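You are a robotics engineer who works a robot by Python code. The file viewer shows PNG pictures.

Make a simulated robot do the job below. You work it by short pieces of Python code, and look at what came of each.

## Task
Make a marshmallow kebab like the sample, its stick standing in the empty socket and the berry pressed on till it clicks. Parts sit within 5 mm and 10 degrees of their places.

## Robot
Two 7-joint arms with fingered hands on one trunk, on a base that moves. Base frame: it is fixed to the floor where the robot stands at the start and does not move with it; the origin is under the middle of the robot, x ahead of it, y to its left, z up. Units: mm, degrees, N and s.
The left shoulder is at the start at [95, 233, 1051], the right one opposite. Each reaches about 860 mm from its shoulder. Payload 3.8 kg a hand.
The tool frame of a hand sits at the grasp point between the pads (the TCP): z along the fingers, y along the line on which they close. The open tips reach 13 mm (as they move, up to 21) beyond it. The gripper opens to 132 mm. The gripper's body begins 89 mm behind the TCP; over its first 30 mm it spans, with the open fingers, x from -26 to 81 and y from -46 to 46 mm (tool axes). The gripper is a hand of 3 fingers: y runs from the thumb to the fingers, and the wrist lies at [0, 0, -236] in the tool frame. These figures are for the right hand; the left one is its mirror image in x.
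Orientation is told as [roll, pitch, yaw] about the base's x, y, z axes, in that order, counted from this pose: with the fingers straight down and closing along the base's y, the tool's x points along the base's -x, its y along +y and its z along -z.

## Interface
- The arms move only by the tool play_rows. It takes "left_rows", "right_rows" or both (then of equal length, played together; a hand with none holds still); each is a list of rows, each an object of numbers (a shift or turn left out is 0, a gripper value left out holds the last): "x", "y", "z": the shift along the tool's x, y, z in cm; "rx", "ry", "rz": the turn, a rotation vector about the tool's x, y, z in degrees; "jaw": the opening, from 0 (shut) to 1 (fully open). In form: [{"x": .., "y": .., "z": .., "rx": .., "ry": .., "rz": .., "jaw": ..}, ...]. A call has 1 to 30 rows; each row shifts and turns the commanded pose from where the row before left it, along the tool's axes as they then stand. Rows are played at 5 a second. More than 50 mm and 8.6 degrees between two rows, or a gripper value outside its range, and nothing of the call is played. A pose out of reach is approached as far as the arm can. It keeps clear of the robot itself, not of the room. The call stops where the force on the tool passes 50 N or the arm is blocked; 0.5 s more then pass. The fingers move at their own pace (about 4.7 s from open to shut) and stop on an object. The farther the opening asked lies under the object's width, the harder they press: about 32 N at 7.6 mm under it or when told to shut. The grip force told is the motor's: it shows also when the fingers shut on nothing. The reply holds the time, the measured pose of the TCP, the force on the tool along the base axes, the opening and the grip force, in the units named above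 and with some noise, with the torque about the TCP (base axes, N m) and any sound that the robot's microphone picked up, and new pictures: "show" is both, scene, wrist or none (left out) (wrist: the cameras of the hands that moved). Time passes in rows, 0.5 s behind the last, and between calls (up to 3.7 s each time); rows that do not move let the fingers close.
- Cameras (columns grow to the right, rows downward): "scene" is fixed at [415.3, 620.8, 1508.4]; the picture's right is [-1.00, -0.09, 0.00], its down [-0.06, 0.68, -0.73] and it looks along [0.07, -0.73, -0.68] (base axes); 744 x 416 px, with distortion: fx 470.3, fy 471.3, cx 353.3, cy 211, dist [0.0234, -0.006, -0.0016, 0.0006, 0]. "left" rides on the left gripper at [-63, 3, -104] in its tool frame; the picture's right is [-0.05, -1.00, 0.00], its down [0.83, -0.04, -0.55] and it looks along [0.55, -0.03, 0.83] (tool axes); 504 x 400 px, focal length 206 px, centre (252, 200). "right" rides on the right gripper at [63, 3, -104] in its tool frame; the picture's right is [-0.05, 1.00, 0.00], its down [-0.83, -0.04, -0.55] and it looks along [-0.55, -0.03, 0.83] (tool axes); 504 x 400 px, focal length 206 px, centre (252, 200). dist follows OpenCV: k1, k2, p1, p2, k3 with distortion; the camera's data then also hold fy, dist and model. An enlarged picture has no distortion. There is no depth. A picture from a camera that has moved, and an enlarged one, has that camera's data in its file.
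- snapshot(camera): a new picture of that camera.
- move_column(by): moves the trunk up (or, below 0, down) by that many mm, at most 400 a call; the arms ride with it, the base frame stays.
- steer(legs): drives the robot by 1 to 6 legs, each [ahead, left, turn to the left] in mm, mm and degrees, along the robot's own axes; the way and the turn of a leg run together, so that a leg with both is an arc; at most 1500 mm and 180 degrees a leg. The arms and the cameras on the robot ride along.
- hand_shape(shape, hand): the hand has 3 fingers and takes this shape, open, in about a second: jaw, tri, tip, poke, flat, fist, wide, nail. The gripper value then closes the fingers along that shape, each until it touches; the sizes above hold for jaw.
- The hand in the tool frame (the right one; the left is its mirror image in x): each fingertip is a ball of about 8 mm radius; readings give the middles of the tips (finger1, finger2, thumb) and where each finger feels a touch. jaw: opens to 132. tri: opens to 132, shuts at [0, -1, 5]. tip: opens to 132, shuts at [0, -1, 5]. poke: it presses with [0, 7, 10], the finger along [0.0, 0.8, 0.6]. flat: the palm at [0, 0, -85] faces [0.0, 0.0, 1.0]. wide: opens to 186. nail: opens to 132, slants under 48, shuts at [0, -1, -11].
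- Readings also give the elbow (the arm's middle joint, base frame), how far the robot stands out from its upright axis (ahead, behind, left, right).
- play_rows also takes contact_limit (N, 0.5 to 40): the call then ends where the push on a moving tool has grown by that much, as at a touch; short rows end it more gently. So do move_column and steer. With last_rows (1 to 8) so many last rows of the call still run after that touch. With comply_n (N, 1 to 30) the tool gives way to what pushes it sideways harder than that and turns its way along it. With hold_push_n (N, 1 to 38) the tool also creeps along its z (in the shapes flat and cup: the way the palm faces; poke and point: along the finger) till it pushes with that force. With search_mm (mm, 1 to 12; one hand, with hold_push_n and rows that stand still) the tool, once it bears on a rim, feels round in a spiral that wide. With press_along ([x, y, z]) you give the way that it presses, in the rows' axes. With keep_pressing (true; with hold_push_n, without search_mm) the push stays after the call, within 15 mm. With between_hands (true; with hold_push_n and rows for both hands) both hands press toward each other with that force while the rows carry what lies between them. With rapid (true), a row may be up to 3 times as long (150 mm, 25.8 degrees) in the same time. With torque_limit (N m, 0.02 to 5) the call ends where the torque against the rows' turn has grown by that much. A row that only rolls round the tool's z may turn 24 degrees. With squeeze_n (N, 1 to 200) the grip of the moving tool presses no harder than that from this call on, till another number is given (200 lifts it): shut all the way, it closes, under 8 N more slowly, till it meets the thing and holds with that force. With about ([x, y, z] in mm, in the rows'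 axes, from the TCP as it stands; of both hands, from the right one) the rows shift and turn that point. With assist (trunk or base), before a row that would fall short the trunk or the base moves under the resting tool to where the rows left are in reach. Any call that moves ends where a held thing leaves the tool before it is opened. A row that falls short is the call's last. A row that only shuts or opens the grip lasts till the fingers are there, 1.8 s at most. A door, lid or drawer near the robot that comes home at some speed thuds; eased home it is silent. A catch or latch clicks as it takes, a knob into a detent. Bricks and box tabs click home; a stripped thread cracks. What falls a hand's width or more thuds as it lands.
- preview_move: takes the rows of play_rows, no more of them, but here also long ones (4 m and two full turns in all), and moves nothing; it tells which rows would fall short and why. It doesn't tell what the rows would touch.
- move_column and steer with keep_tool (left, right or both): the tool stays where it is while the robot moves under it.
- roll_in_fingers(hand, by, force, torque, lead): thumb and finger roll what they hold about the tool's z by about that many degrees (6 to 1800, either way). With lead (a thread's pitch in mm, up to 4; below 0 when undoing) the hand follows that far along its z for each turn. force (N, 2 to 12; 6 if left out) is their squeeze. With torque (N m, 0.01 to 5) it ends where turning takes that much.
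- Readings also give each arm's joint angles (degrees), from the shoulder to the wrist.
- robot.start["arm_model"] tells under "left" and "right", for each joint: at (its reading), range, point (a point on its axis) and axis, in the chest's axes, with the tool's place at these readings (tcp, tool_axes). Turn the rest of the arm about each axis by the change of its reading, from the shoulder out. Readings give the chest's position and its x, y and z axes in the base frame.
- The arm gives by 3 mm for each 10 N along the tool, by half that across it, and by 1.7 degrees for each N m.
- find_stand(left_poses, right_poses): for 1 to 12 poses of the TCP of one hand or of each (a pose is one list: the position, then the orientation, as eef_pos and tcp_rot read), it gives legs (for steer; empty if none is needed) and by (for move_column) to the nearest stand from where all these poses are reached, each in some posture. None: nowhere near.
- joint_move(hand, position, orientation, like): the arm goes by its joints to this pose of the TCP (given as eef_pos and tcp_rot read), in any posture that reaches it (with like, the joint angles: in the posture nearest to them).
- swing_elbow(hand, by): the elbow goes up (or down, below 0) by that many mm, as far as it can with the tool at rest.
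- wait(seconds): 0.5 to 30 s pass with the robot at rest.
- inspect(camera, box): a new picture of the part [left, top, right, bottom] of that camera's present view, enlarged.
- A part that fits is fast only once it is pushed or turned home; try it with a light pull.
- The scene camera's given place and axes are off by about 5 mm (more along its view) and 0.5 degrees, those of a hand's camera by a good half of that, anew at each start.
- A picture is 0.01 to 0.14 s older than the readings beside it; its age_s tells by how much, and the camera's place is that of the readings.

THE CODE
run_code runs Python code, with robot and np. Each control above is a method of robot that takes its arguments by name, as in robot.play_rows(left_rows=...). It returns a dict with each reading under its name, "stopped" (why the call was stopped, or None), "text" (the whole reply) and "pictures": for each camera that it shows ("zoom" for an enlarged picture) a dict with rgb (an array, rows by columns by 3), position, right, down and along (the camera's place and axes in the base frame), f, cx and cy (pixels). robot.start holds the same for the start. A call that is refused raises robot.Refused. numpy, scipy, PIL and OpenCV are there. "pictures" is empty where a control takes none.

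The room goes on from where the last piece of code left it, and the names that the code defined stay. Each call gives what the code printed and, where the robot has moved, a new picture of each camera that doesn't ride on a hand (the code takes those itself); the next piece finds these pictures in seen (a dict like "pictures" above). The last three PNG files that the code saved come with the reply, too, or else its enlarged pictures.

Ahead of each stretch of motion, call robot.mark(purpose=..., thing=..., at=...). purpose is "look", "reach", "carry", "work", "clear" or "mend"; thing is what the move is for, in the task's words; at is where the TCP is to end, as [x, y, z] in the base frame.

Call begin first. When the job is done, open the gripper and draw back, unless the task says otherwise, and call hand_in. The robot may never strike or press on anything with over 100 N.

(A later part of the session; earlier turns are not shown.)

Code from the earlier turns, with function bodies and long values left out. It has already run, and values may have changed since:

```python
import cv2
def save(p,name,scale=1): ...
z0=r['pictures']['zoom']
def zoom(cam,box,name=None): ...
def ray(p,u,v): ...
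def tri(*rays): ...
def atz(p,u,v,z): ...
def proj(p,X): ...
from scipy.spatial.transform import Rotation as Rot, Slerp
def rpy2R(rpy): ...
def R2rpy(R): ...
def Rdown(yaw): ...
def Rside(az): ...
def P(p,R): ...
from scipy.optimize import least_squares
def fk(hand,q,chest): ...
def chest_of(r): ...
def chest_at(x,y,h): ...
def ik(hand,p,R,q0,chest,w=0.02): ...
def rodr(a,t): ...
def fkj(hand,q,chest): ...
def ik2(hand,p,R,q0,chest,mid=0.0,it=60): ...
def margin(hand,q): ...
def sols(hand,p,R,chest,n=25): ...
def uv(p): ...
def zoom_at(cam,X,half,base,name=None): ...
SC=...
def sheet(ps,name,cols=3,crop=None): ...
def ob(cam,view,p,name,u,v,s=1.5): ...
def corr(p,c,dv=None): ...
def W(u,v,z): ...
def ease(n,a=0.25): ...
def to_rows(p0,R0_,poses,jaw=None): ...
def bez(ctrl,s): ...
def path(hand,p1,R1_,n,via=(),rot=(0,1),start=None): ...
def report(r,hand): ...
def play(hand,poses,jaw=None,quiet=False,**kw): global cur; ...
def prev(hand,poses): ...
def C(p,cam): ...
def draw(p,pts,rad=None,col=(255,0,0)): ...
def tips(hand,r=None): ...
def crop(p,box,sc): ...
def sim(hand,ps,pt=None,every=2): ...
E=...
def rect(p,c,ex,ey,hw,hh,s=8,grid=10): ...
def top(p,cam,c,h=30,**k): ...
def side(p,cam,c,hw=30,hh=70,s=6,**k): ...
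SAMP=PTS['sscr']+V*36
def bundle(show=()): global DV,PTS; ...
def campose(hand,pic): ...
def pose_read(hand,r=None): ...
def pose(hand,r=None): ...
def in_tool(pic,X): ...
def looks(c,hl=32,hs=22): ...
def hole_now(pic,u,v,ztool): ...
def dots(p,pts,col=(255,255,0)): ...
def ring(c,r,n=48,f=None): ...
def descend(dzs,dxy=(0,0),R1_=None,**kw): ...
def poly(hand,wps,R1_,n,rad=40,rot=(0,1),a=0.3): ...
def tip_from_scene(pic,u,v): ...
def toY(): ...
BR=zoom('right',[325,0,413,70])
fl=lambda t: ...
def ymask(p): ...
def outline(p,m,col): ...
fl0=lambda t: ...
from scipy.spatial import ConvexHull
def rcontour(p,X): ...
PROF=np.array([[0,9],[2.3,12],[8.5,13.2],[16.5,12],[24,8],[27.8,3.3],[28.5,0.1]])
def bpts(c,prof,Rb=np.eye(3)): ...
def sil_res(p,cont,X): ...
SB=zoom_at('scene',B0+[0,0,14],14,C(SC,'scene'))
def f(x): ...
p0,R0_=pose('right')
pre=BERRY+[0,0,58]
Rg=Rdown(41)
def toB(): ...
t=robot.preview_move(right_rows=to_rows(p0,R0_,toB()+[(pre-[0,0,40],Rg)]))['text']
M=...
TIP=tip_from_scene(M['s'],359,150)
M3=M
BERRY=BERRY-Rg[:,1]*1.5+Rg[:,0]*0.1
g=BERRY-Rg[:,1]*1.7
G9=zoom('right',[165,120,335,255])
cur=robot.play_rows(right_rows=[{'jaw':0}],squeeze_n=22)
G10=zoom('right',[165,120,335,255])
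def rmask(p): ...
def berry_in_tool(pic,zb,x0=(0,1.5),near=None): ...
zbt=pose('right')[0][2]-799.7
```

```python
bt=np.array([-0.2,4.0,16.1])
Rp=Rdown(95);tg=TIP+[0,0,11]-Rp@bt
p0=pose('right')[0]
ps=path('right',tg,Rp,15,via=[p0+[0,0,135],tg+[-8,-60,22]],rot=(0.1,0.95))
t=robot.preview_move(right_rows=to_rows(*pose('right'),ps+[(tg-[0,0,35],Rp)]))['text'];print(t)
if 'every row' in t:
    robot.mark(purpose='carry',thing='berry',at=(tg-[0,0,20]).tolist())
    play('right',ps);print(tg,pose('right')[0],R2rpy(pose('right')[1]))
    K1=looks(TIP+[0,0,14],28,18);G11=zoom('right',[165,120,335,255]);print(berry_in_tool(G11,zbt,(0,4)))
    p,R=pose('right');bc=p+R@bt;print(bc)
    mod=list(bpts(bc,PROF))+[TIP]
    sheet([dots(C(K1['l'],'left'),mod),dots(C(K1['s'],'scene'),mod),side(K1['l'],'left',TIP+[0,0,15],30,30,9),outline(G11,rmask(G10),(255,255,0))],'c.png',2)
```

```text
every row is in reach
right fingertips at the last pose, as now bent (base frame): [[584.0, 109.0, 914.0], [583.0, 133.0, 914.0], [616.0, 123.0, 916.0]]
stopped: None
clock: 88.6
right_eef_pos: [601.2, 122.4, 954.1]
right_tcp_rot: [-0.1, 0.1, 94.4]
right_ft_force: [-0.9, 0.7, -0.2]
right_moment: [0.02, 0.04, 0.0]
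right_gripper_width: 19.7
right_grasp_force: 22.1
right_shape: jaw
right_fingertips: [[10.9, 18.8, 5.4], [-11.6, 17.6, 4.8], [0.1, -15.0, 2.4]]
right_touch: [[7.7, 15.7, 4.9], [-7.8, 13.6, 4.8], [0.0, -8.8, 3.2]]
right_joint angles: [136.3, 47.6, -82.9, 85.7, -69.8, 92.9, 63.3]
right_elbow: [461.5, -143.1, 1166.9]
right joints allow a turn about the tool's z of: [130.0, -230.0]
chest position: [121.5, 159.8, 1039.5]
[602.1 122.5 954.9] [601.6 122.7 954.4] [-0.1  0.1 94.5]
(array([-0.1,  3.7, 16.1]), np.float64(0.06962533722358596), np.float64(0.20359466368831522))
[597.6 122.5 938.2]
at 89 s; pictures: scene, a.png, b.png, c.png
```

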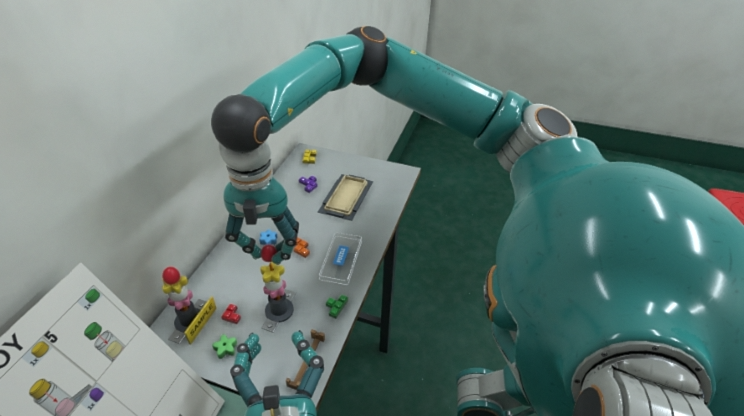

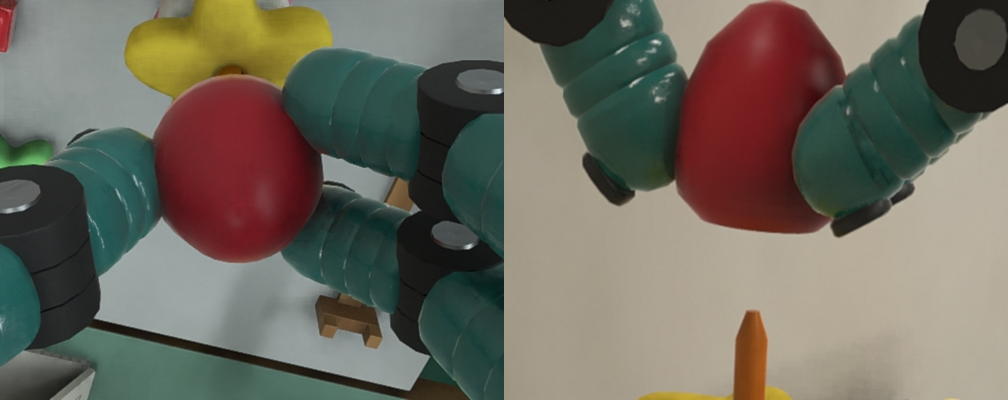

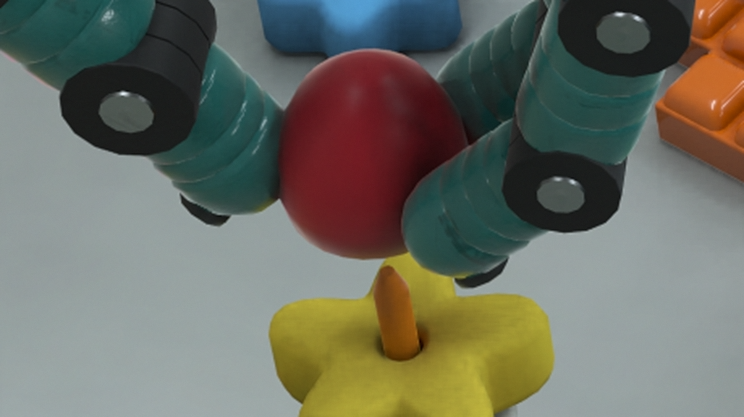

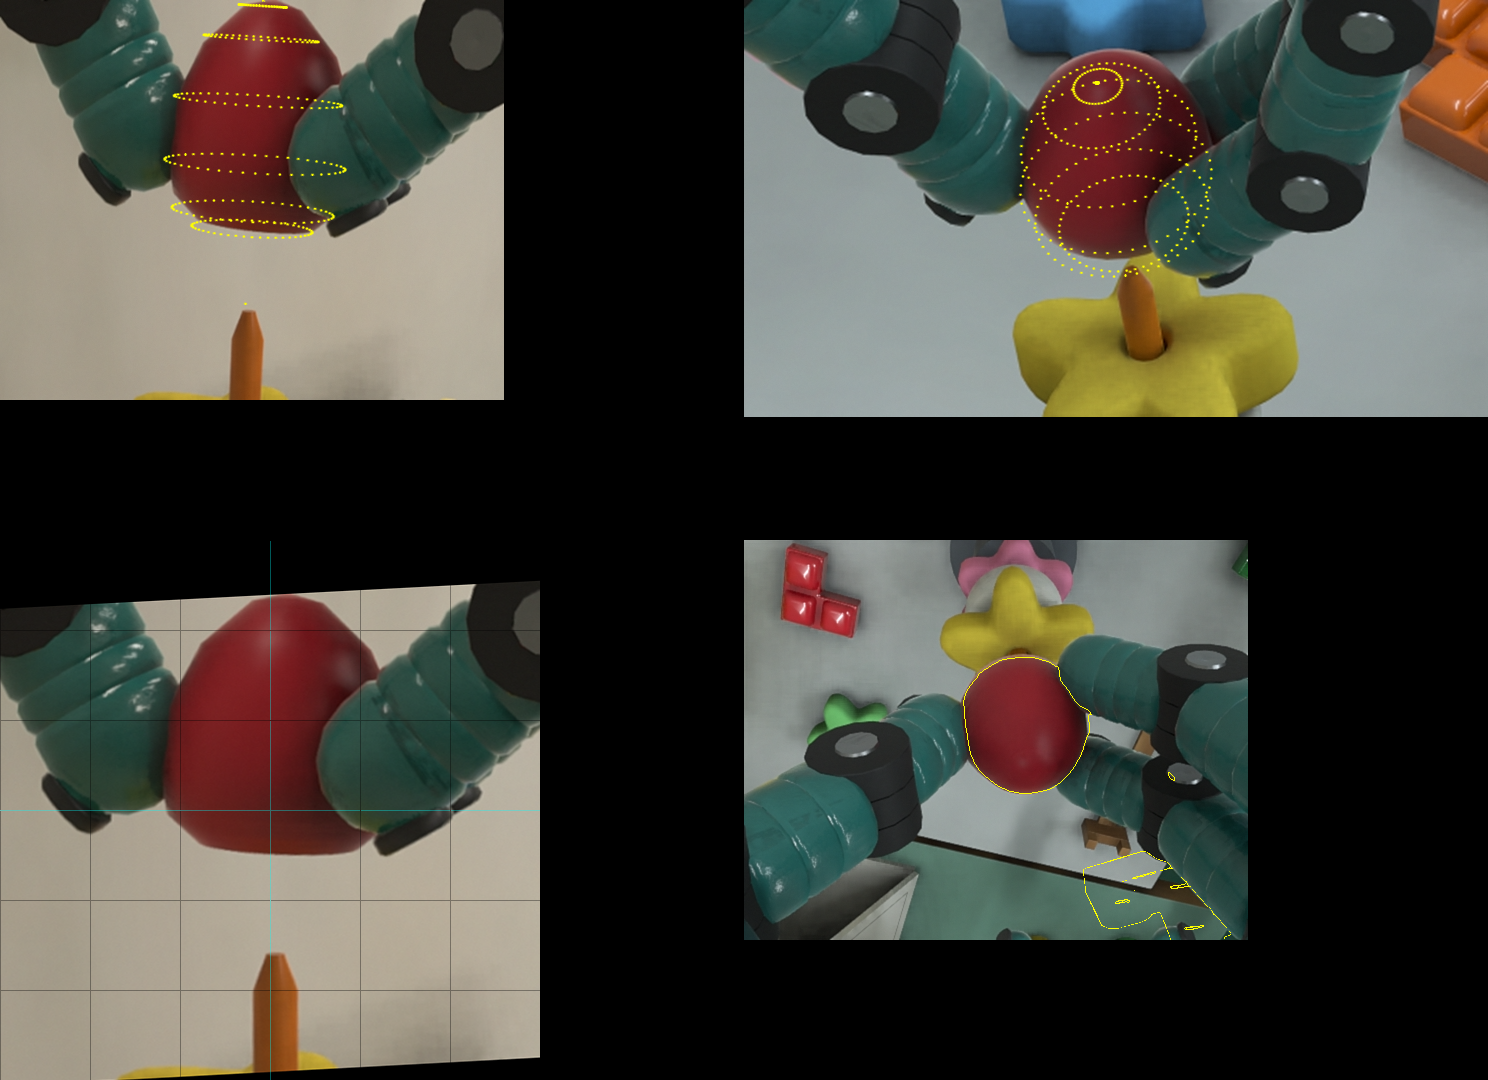

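```python
Lp=robot.snapshot(camera='left')['pictures']['left'];KL=zoom_at('left',TIP+[0,0,18],30,C(Lp,'left'))
KR=zoom('right',[195,85,325,188])
vs=[C(SB,'scene'),C(M3['w'],'right'),C(G9,'right'),C(E['berry'],'left'),C(BR,'right')]
cs=[rcontour(p,BERRY+[0,0,13]) for p in vs];cs=[c[::max(1,len(c)//70)] for c in cs]
hs_=np.array([0,3,8,16,23,27,28.3]);r0_=np.array([9,12.2,13.1,12,8.5,4,1.])
def f(x):
    X=bpts(BERRY,np.c_[np.r_[hs_[:-1],x[7]],x[:7]]);return np.r_[np.concatenate([sil_res(p,c+x[8+2*i:10+2*i],X) for i,(p,c) in enumerate(zip(vs,cs))]),(x[:7]-r0_)*.2]
s=least_squares(f,np.r_[r0_,28.3,np.ones(10)*.1],loss='soft_l1',f_scale=.3);PROF3=np.c_[np.r_[hs_[:-1],s.x[7]],s.x[:7]];print(PROF3.T,s.x[8:],np.sqrt((s.fun**2).mean()))
fl=lambda t:16.2+4.6*np.cos(5*(t-np.radians(131)))
sc_=np.array([598,122.5,913.1])
sheet([outline(KL,rmask(KL),(255,255,0)),outline(K1['s'],rmask(K1['s']),(255,255,0)),dots(C(KR,'right'),ring(sc_-[0,0,13],0,120,fl)+ring(sc_,3,16)+ring(PTS['sock']-[0,0,35],26,90)+[PTS['scr-']]),dots(C(M3['s'],'scene'),ring(sc_-[0,0,13],0,120,fl)+ring(sc_-[0,0,2],0,120,fl)+ring(sc_,3,16))],'a.png',2)
print(proj(C(KL,'left'),TIP),proj(C(K1['s'],'scene'),TIP))
```

```text
[[ 0.   3.   8.  16.  23.  27.  28.3]
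 [ 9.4 11.5 13.4 12.8  9.6  5.4  3.7]] [ -4.9  -7.2   0.7   5.6  -1.9  -0.7  -5.5 -12.2 -18.6   6.8] 0.18365563402597274
[245.9 324.3] [386.2 271.8]
at 89 s; pictures: a.png
```

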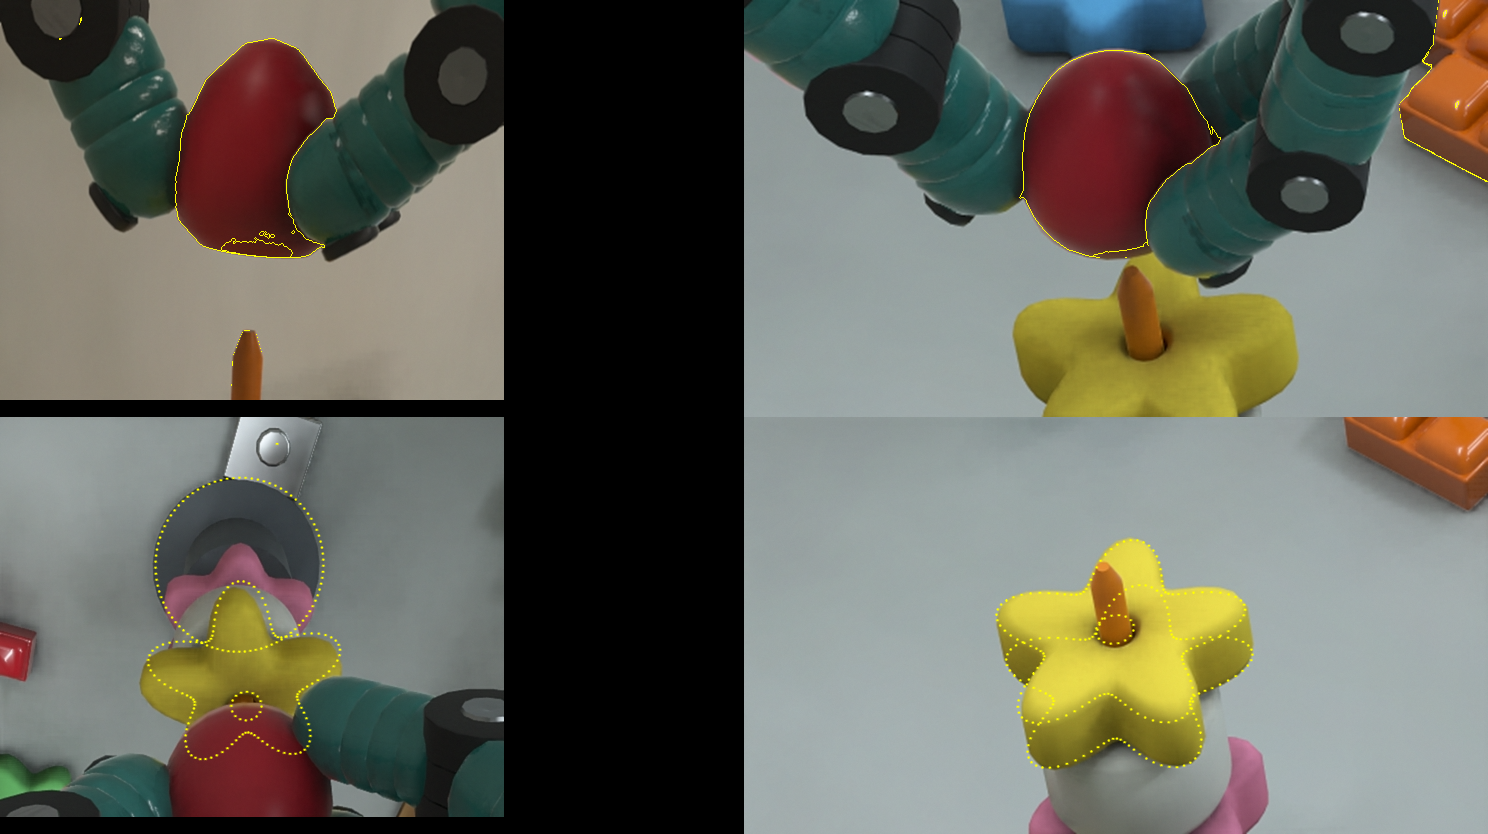

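```python
def hullpts(c,tol=1.5):
    eq=ConvexHull(c).equations;return c[(c@eq[:,:2].T+eq[:,2]).max(1)>-tol]
vs=[C(KL,'left'),C(K1['s'],'scene'),C(G11,'right')];off=[np.array([-3.1,-6.7]),np.zeros(2),np.array([1.,-1.])]
cs=[hullpts(rcontour(p,bc+[0,0,14]))[::4]+o for p,o in zip(vs,off)]
for prof in [PROF,PROF3]:
  for use in [(0,1,2),(0,1),(0,2)]:
    def f(x):
        X=bpts(TIP+x[:3],prof,Rot.from_rotvec(np.radians([x[3],x[4],0])).as_matrix());return np.r_[np.concatenate([sil_res(vs[i],cs[i],X)-x[5] for i in use]),x[3:5]*.1]
    s=least_squares(f,[.1,.1,11,.1,.1,.01],loss='soft_l1',f_scale=.3);print(use,np.round(s.x,2).tolist(),round(np.sqrt((s.fun**2).mean()),2))
```

```text
(0, 1, 2) [0.56, -1.64, 12.18, -1.98, -4.15, -0.21] 0.47
(0, 1) [0.43, -1.82, 11.79, 0.2, -3.43, -0.2] 0.4
(0, 2) [0.78, -0.86, 11.99, -0.74, -4.74, -0.27] 0.31
(0, 1, 2) [0.5, -0.59, 11.4, 3.24, -3.79, -0.36] 0.44
(0, 1) [0.04, -0.36, 11.3, 4.31, -2.43, -0.36] 0.41
(0, 2) [0.47, -0.62, 11.43, 3.12, -3.04, -0.34] 0.33
at 89 s; pictures: none, as the robot has not moved
```

```python
p,R=pose('right');bt=R.T@(TIP+[0.4,-0.9,11.6]-p)
Rb=Rot.from_rotvec(np.radians([-0.5,3,0])).as_matrix()@R
hs=[8,5,2.5,0.5,-1.2,-2.8,-4.4,-6,-7.5,-9,-10.3,-11.6,-12.8,-14]
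ps=[(TIP+[0,0,h]-Rb@bt,Rb) for h in hs]
play('right',ps,contact_limit=4)
p,R=pose('right');print('berry bottom rel tip',p+R@bt-TIP,R2rpy(R))
def blook():
    global KL,KS,G12
    Lp=robot.snapshot(camera='left')['pictures']['left'];KL=zoom_at('left',TIP+[0,0,0],36,C(Lp,'left'));KS=zoom_at('scene',TIP,18,C(SC,'scene'));G12=zoom('right',[165,120,335,255])
    sheet([side(KL,'left',TIP,30,30,9),outline(G12,rmask(G11),(255,255,0)),KS],'a.png',2)
blook()
```

```text
stopped: None
clock: 91.6
right_eef_pos: [604.1, 124.8, 930.3]
right_tcp_rot: [2.7, 0.1, 95.0]
right_ft_force: [0.5, 0.0, 0.2]
right_moment: [0.01, -0.01, -0.01]
right_gripper_width: 18.3
right_grasp_force: 22.7
right_shape: jaw
right_fingertips: [[12.0, 18.6, 4.7], [-11.2, 16.2, 4.7], [0.1, -15.0, 3.6]]
right_touch: [[7.2, 13.9, 3.9], [-8.5, 12.3, 3.8], [-0.2, -10.2, 3.9]]
right_joint angles: [133.6, 46.0, -83.5, 83.5, -69.6, 92.6, 61.4]
right_elbow: [473.6, -134.0, 1150.3]
right joints allow a turn about the tool's z of: [140.0, -230.0]
chest position: [121.4, 159.9, 1039.6]
berry bottom rel tip [  2.    0.7 -12.9] [ 2.8  0.1 95. ]
at 92 s; pictures: scene, a.png
```

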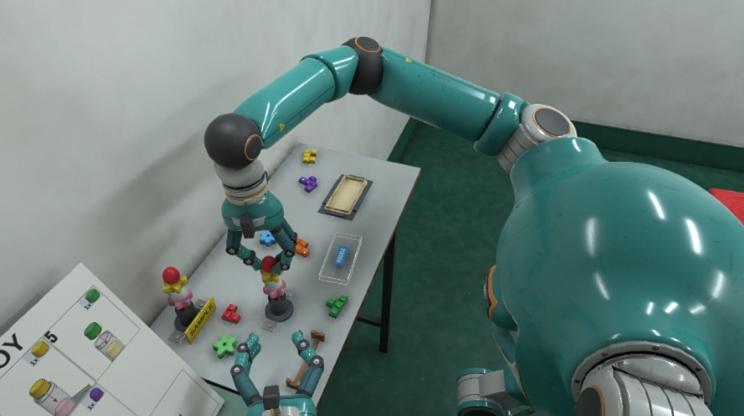

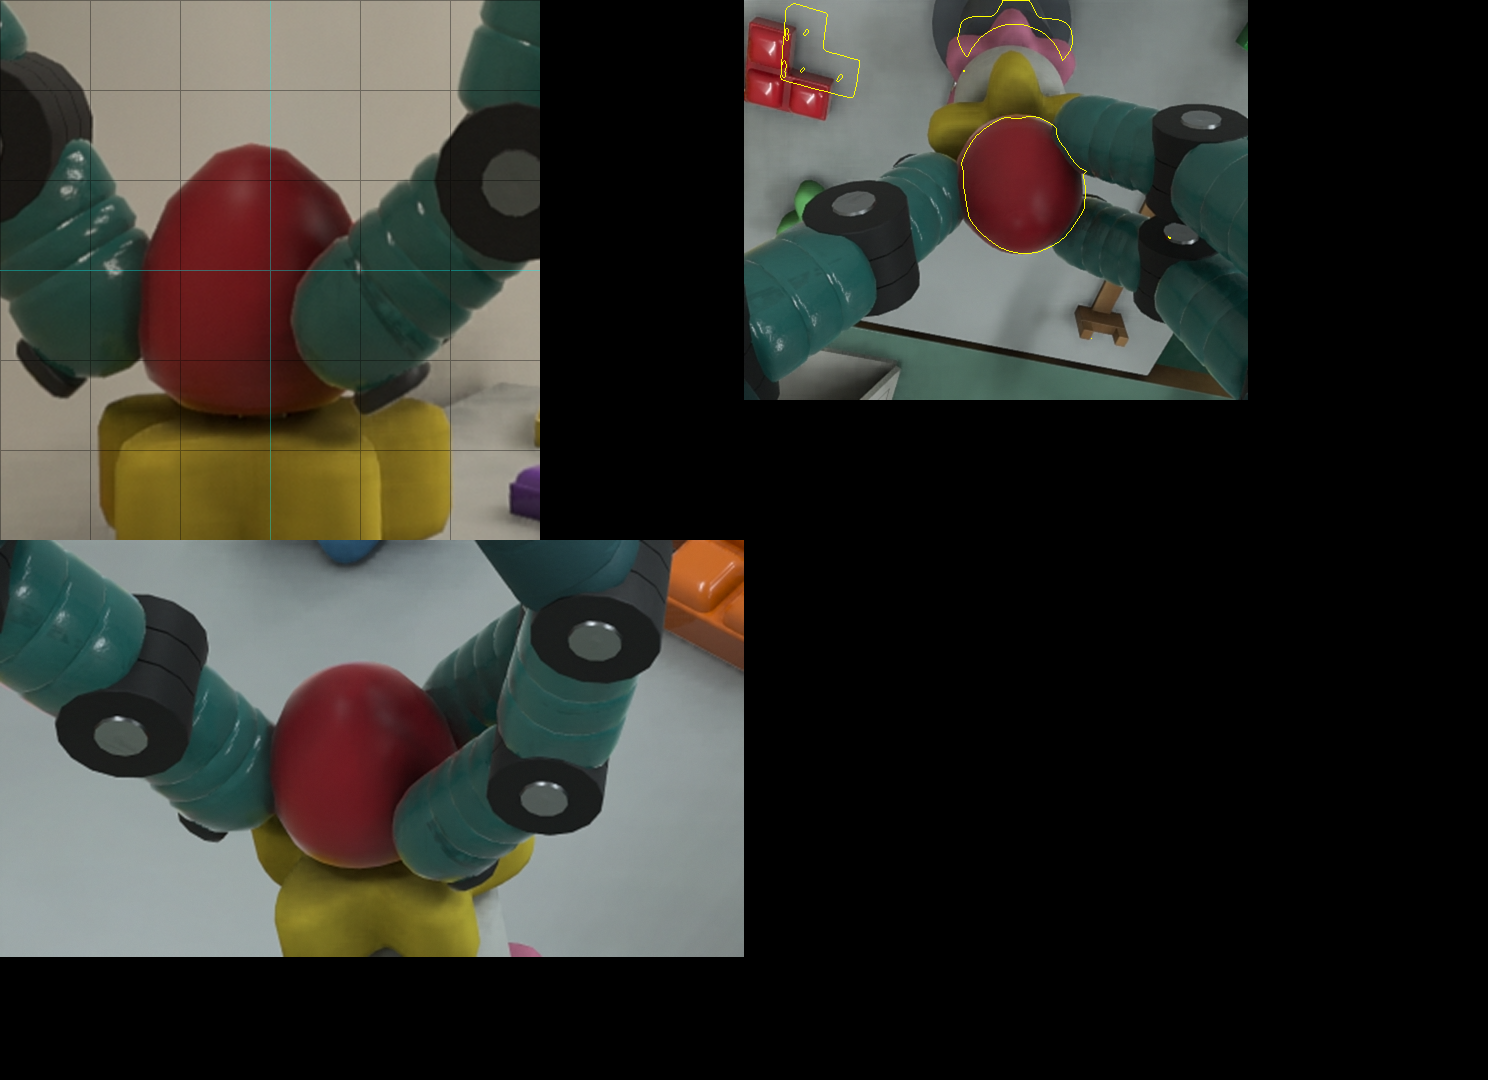

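```python
p,R=pose('right')
robot.mark(purpose='work',thing='berry',at=(p+[-1.2,-0.3,-2]).tolist())
q=p+[-1.2,-0.3,0]
play('right',[(q,R)]*6,hold_push_n=10,press_along=(R.T@[0,0,-1.]).tolist())
print([k for k in cur.keys() if 'sound' in k or 'mic' in k])
p,R=pose('right');print('berry bottom rel tip',p+R@bt-TIP,R2rpy(R))
blook()
```

```text
stopped: None
clock: 93.0
right_eef_pos: [602.7, 124.2, 927.7]
right_tcp_rot: [2.6, 0.0, 95.0]
right_ft_force: [0.3, -0.5, 9.3]
right_mean force: [0.27, 0.01, 8.4]
right_moment: [-0.06, 0.0, -0.01]
right_gripper_width: 18.8
right_grasp_force: 22.0
right_shape: jaw
right_fingertips: [[12.3, 18.2, 3.4], [-11.0, 16.2, 4.0], [0.1, -15.0, 3.6]]
right_touch: [[8.2, 13.9, 3.6], [-7.9, 13.1, 3.6], [-0.8, -9.3, 3.8]]
right_joint angles: [133.4, 46.2, -83.5, 84.2, -69.9, 92.1, 61.7]
right_elbow: [471.3, -134.0, 1147.9]
right joints allow a turn about the tool's z of: [140.0, -230.0]
chest position: [120.9, 159.5, 1040.8]
heard: snap
[]
berry bottom rel tip [  0.6   0.6 -15.1] [ 2.6 -0.  95. ]
at 93 s; pictures: scene, a.png
```

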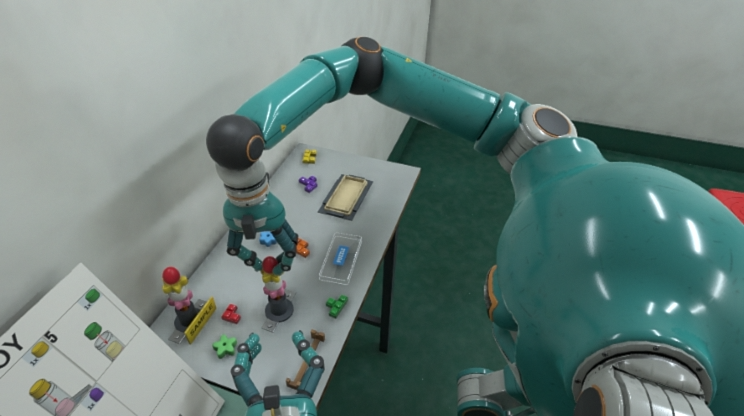

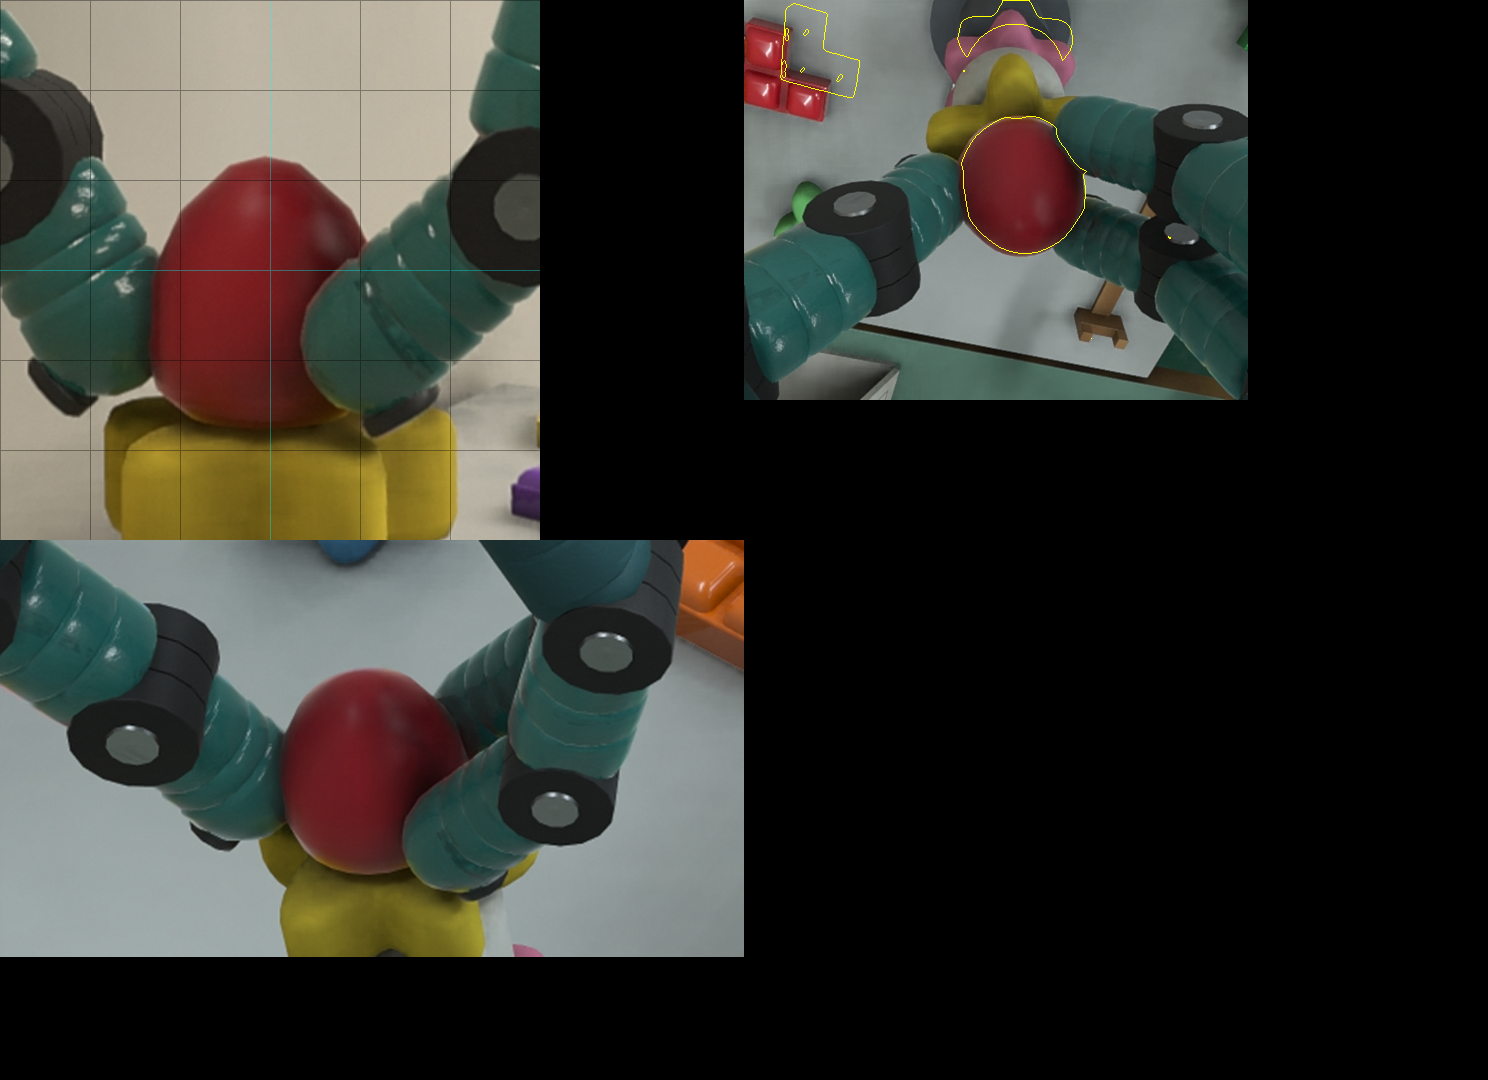

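```python
p,R=pose('right');pdown=p.copy();KL0=KL
robot.mark(purpose='work',thing='berry',at=(p+[0,0,4]).tolist())
play('right',[(p+[0,0,h],R) for h in [2,4,6]])
p,R=pose('right');print('rise',p-pdown)
blook()
Lp=robot.snapshot(camera='left')['pictures']['left'];Z=zoom_at('left',[596,123,885],75,C(Lp,'left'))
sheet([side(E['samp'],'left',SAMP+[0,0,890]),side(Z,'left',[*PTS['sock'][:2],890])],'b.png',2)
```

```text
stopped: None
clock: 93.9
right_eef_pos: [602.1, 123.4, 926.9]
right_tcp_rot: [2.7, 0.1, 95.0]
right_ft_force: [0.4, -1.4, 0.9]
right_moment: [0.05, -0.06, -0.02]
right_gripper_width: 18.8
right_grasp_force: 22.1
right_shape: jaw
right_fingertips: [[12.3, 18.2, 3.4], [-11.0, 16.2, 4.0], [0.1, -15.0, 3.6]]
right_touch: [[8.5, 14.8, 3.6], [-8.5, 13.1, 3.9], [0.0, -9.6, 3.8]]
right_joint angles: [133.5, 46.2, -83.4, 84.1, -69.7, 92.4, 61.7]
right_elbow: [471.8, -136.6, 1149.9]
right joints allow a turn about the tool's z of: [140.0, -230.0]
chest position: [122.2, 159.4, 1039.8]
rise [-0.1 -0.9  0.1]
at 94 s; pictures: scene, a.png, b.png
```

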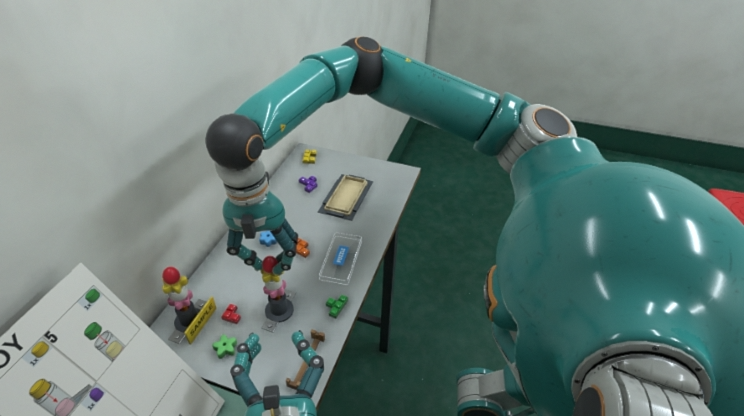

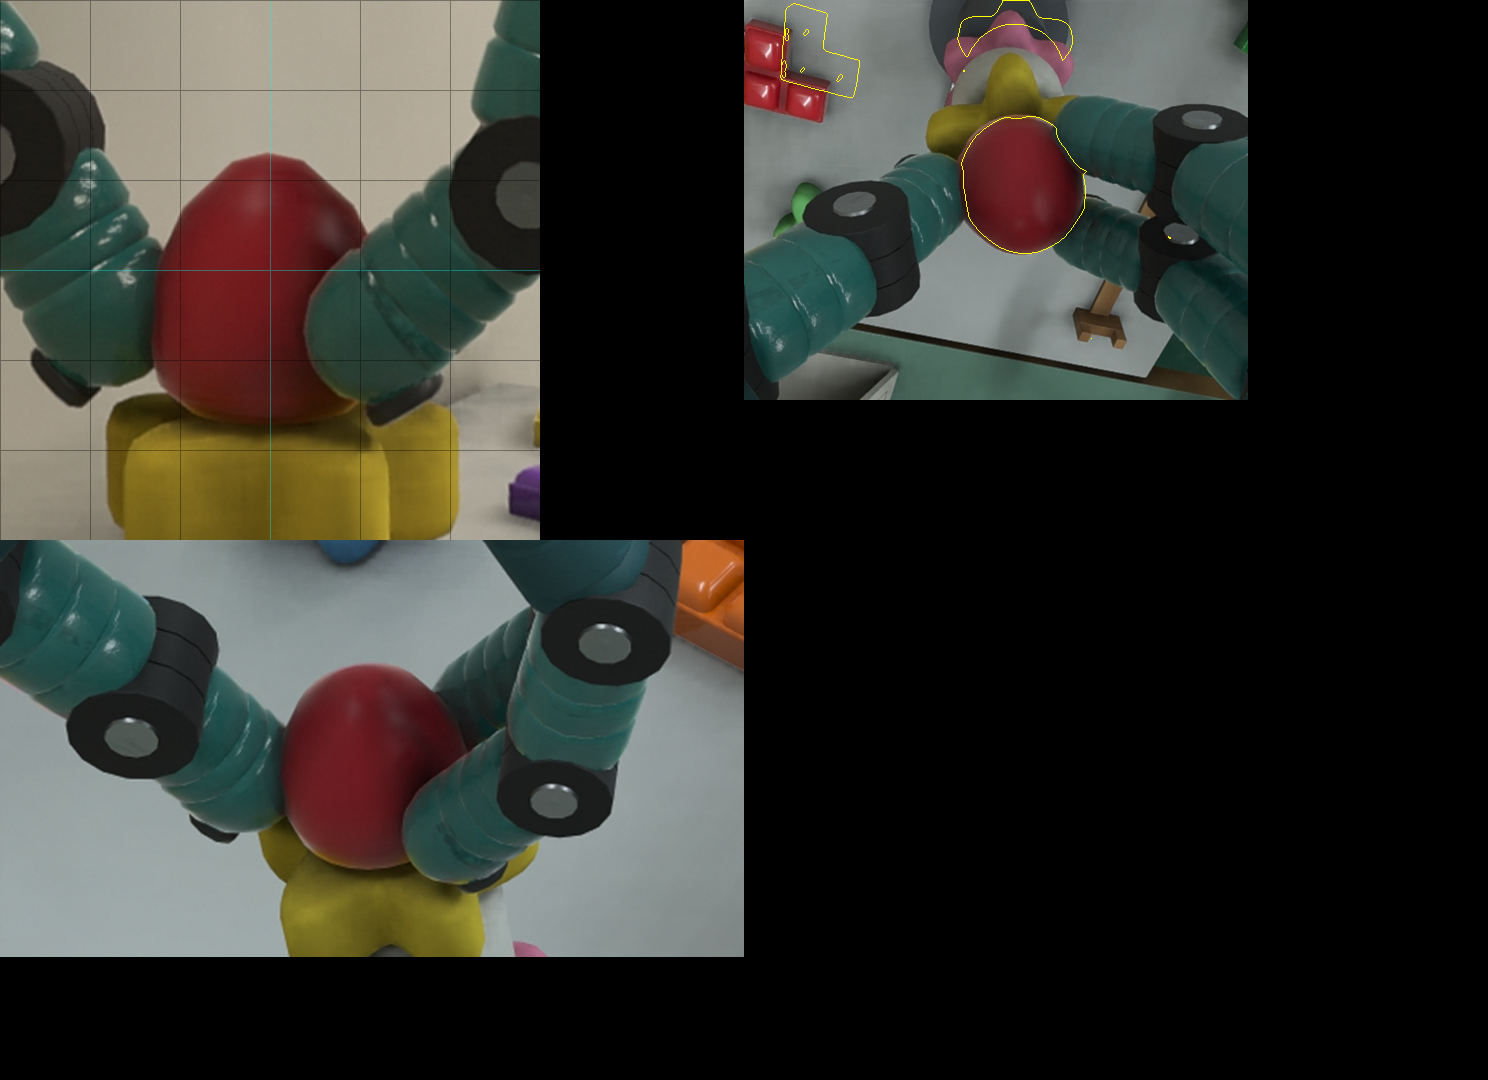

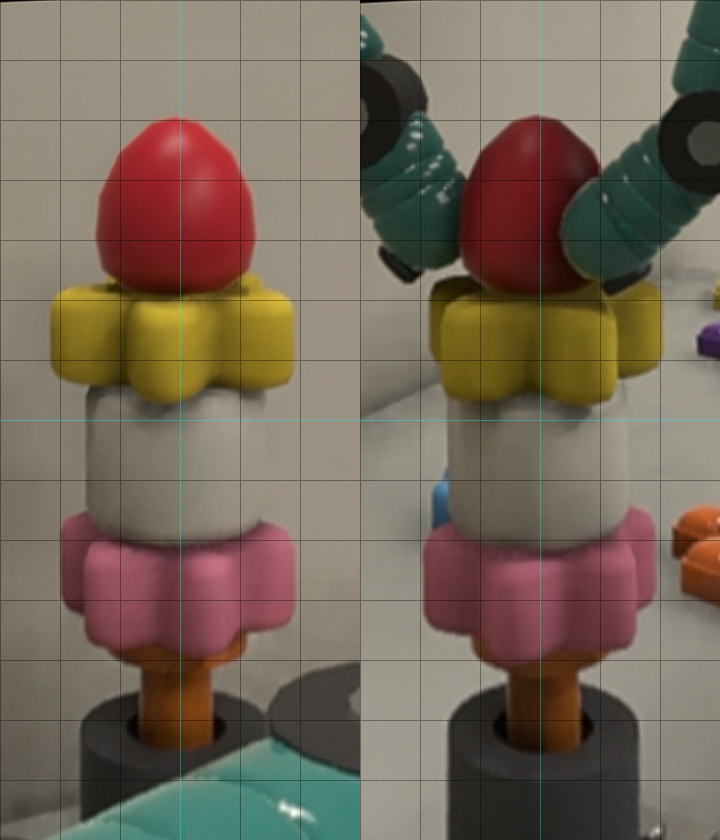

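```python
p,R=pose('right');pdown=p.copy();Z0=Z
play('right',[(p+[0,0.5,h],R) for h in [1.5,3,4]],contact_limit=3)
p,R=pose('right');print('rise',p-pdown)
Lp=robot.snapshot(camera='left')['pictures']['left'];Z=zoom_at('left',[596,123,885],75,C(Lp,'left'))
sheet([side(Z0,'left',[*PTS['sock'][:2],890]),side(Z,'left',[*PTS['sock'][:2],890])],'b.png',2)
```

```text
stopped: None
clock: 94.9
right_eef_pos: [603.2, 124.1, 930.8]
right_tcp_rot: [2.7, 0.1, 95.0]
right_ft_force: [0.0, -0.3, -0.4]
right_moment: [0.0, -0.03, 0.0]
right_gripper_width: 18.8
right_grasp_force: 21.9
right_shape: jaw
right_fingertips: [[12.3, 18.2, 3.4], [-11.0, 16.2, 4.0], [0.1, -15.0, 3.6]]
right_touch: [[8.2, 14.4, 4.6], [-8.1, 12.4, 4.3], [0.3, -7.9, 3.7]]
right_joint angles: [133.7, 46.1, -83.3, 83.6, -69.5, 92.8, 61.5]
right_elbow: [469.9, -137.4, 1152.5]
right joints allow a turn about the tool's z of: [140.0, -230.0]
chest position: [122.2, 159.4, 1039.8]
rise [0.9 0.9 3.7]
at 95 s; pictures: scene, b.png
```

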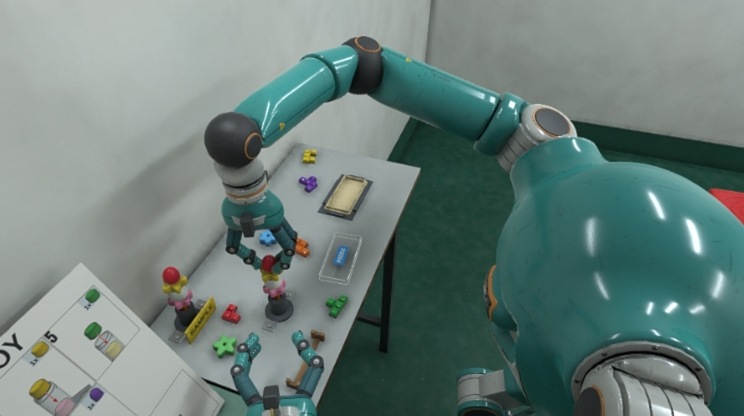

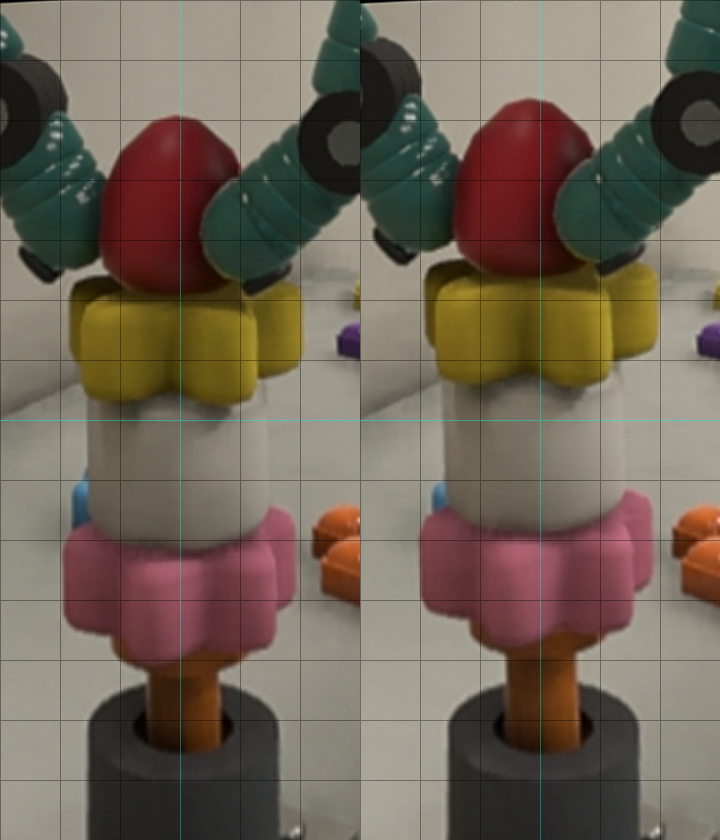

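```python
p,R=pose('right')
robot.mark(purpose='work',thing='berry',at=(p+[-0.8,-0.5,-4.3]).tolist())
play('right',[(p+[-0.8,-0.5,-h],R) for h in [2,3.5,4.4]],contact_limit=4)
p,R=pose('right');end=p+[-50,-90,85]
robot.mark(purpose='clear',thing='berry',at=end.tolist())
cur=robot.play_rows(right_rows=[{'jaw':52/132}]);print(cur['stopped'],cur['right_gripper_width'],cur['clock'])
if cur['right_gripper_width']>45:
    play('right',poly('right',[p+[0,0,70],end],None,9,rad=[(35,60)]),jaw=80/132)
Lp=robot.snapshot(camera='left')['pictures']['left'];Z=zoom_at('left',[596,123,885],75,C(Lp,'left'));ZS=zoom_at('left',SAMP+[0,0,885],75,C(Lp,'left'))
sheet([side(ZS,'left',SAMP+[0,0,890]),side(Z,'left',[*PTS['sock'][:2],890])],'a.png',2)
zf=zoom('scene',[140,130,420,416]);sheet([z0,zf],'b.png',1)
save(zoom('scene',[150,245,330,345]),'c.png',2)
```

```text
stopped: None
clock: 95.8
right_eef_pos: [602.0, 122.1, 928.2]
right_tcp_rot: [2.6, 0.1, 95.0]
right_ft_force: [0.8, -0.2, 2.2]
right_moment: [-0.01, -0.05, 0.0]
right_gripper_width: 18.8
right_grasp_force: 22.1
right_shape: jaw
right_fingertips: [[12.3, 18.2, 3.4], [-11.0, 16.2, 4.0], [0.1, -15.0, 3.6]]
right_touch: [[7.9, 14.2, 3.3], [-8.6, 13.4, 4.2], [0.1, -9.2, 3.6]]
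right_joint angles: [133.4, 46.4, -83.4, 84.5, -69.8, 92.4, 61.8]
right_elbow: [469.2, -136.7, 1149.6]
right joints allow a turn about the tool's z of: [140.0, -230.0]
chest position: [122.1, 159.4, 1039.9]
None 51.6 97.0
stopped: None
clock: 99.3
right_eef_pos: [552.0, 34.7, 1011.9]
right_tcp_rot: [2.7, 0.1, 95.0]
right_ft_force: [0.2, -0.5, 0.1]
right_moment: [-0.01, -0.02, 0.02]
right_gripper_width: 78.0
right_grasp_force: 0.2
right_shape: jaw
right_fingertips: [[11.9, 47.0, 5.8], [-12.3, 48.8, 4.9], [-0.3, -49.1, 3.7]]
right_joint angles: [138.3, 63.4, -77.6, 97.4, -62.8, 101.6, 62.4]
right_elbow: [424.6, -222.3, 1184.9]
right joints allow a turn about the tool's z of: [120.0, -240.0]
chest position: [122.2, 159.4, 1039.8]
at 99 s; pictures: scene, a.png, b.png, c.png
```

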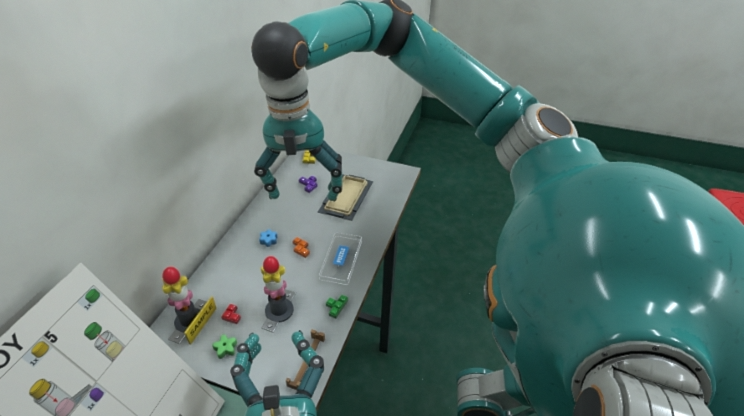

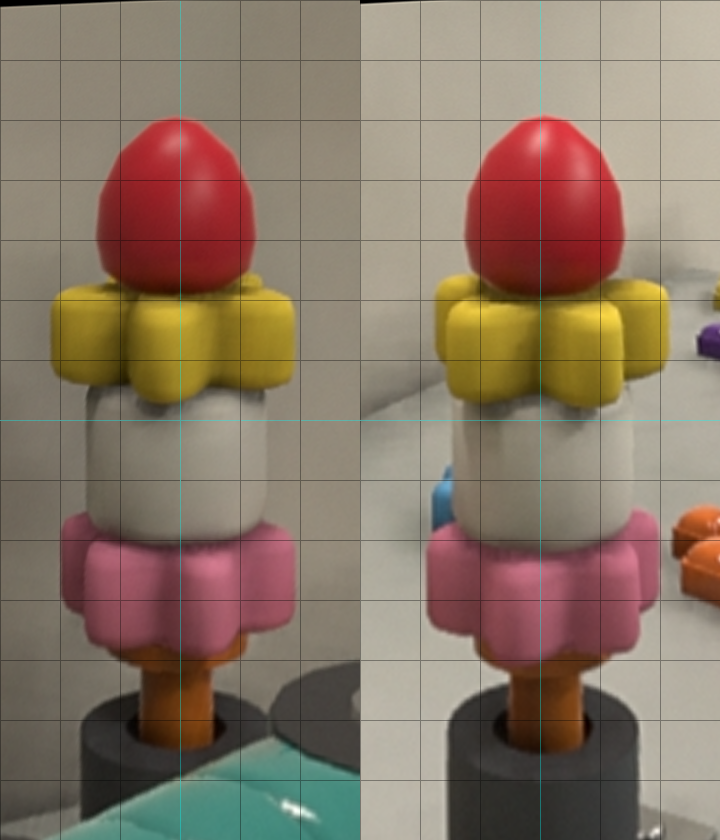

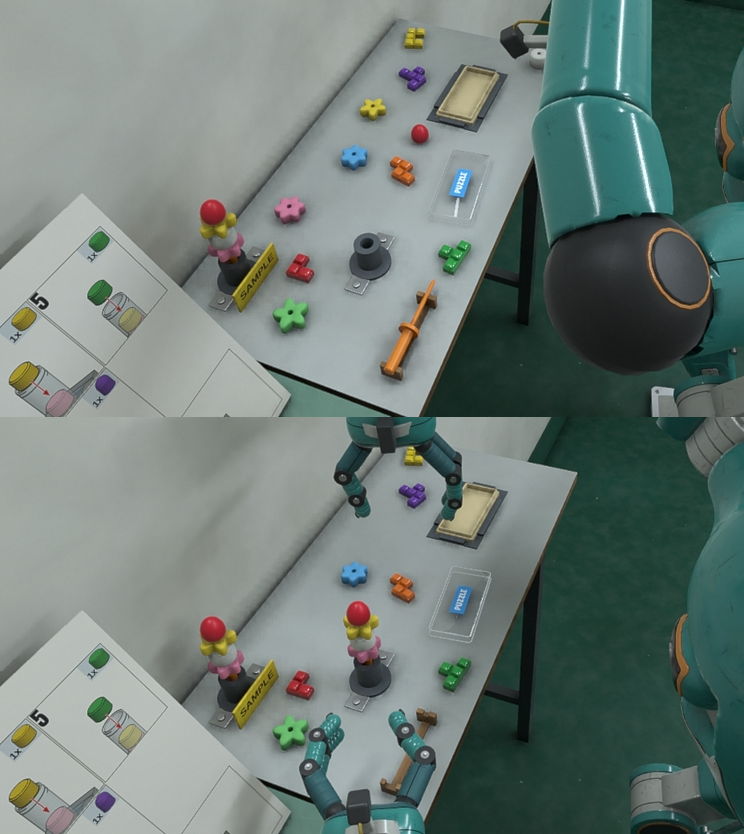

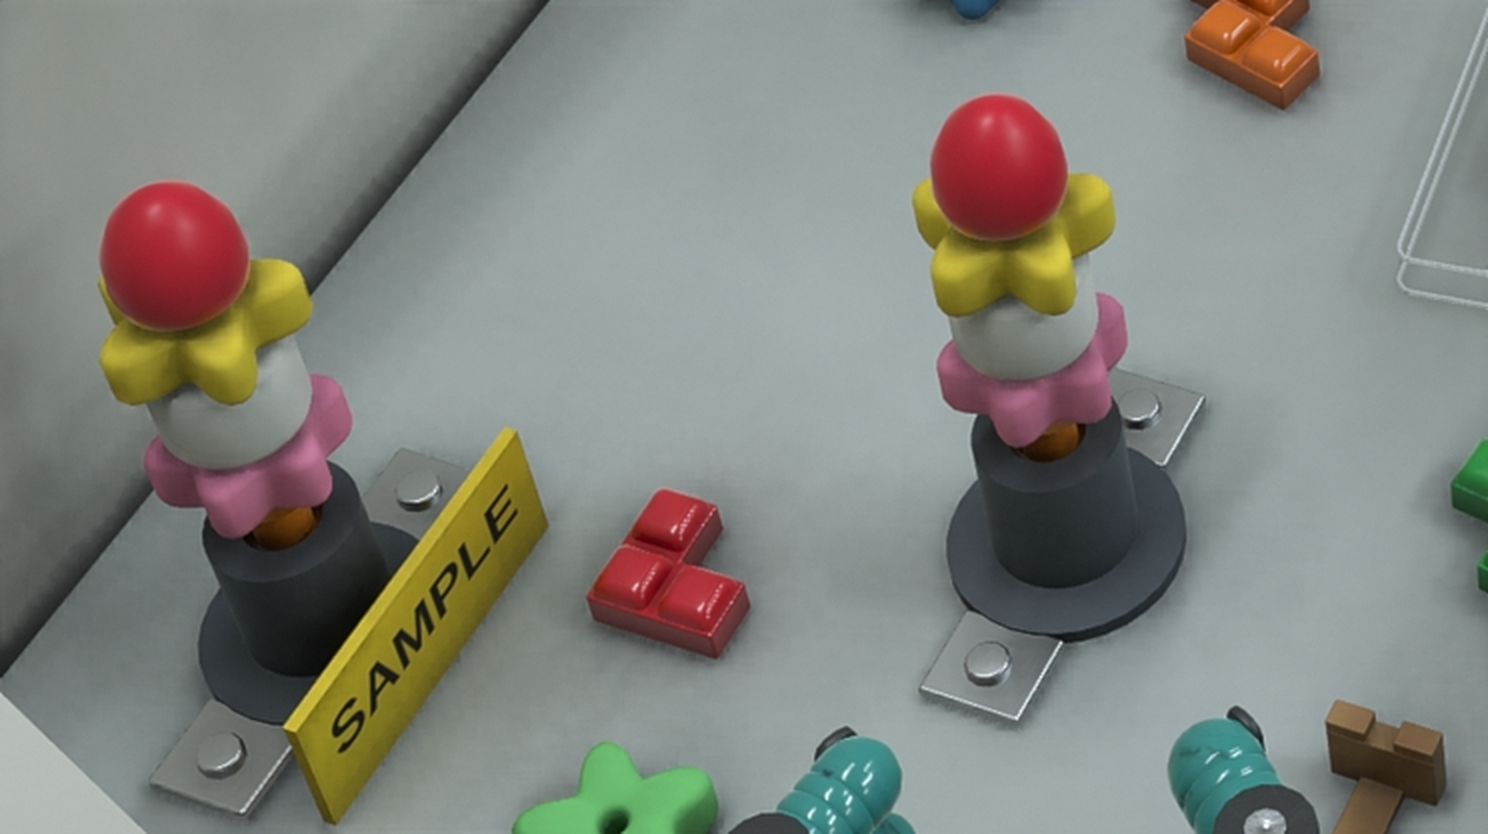

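Request:
hand_in()

```text
Handed in.
```

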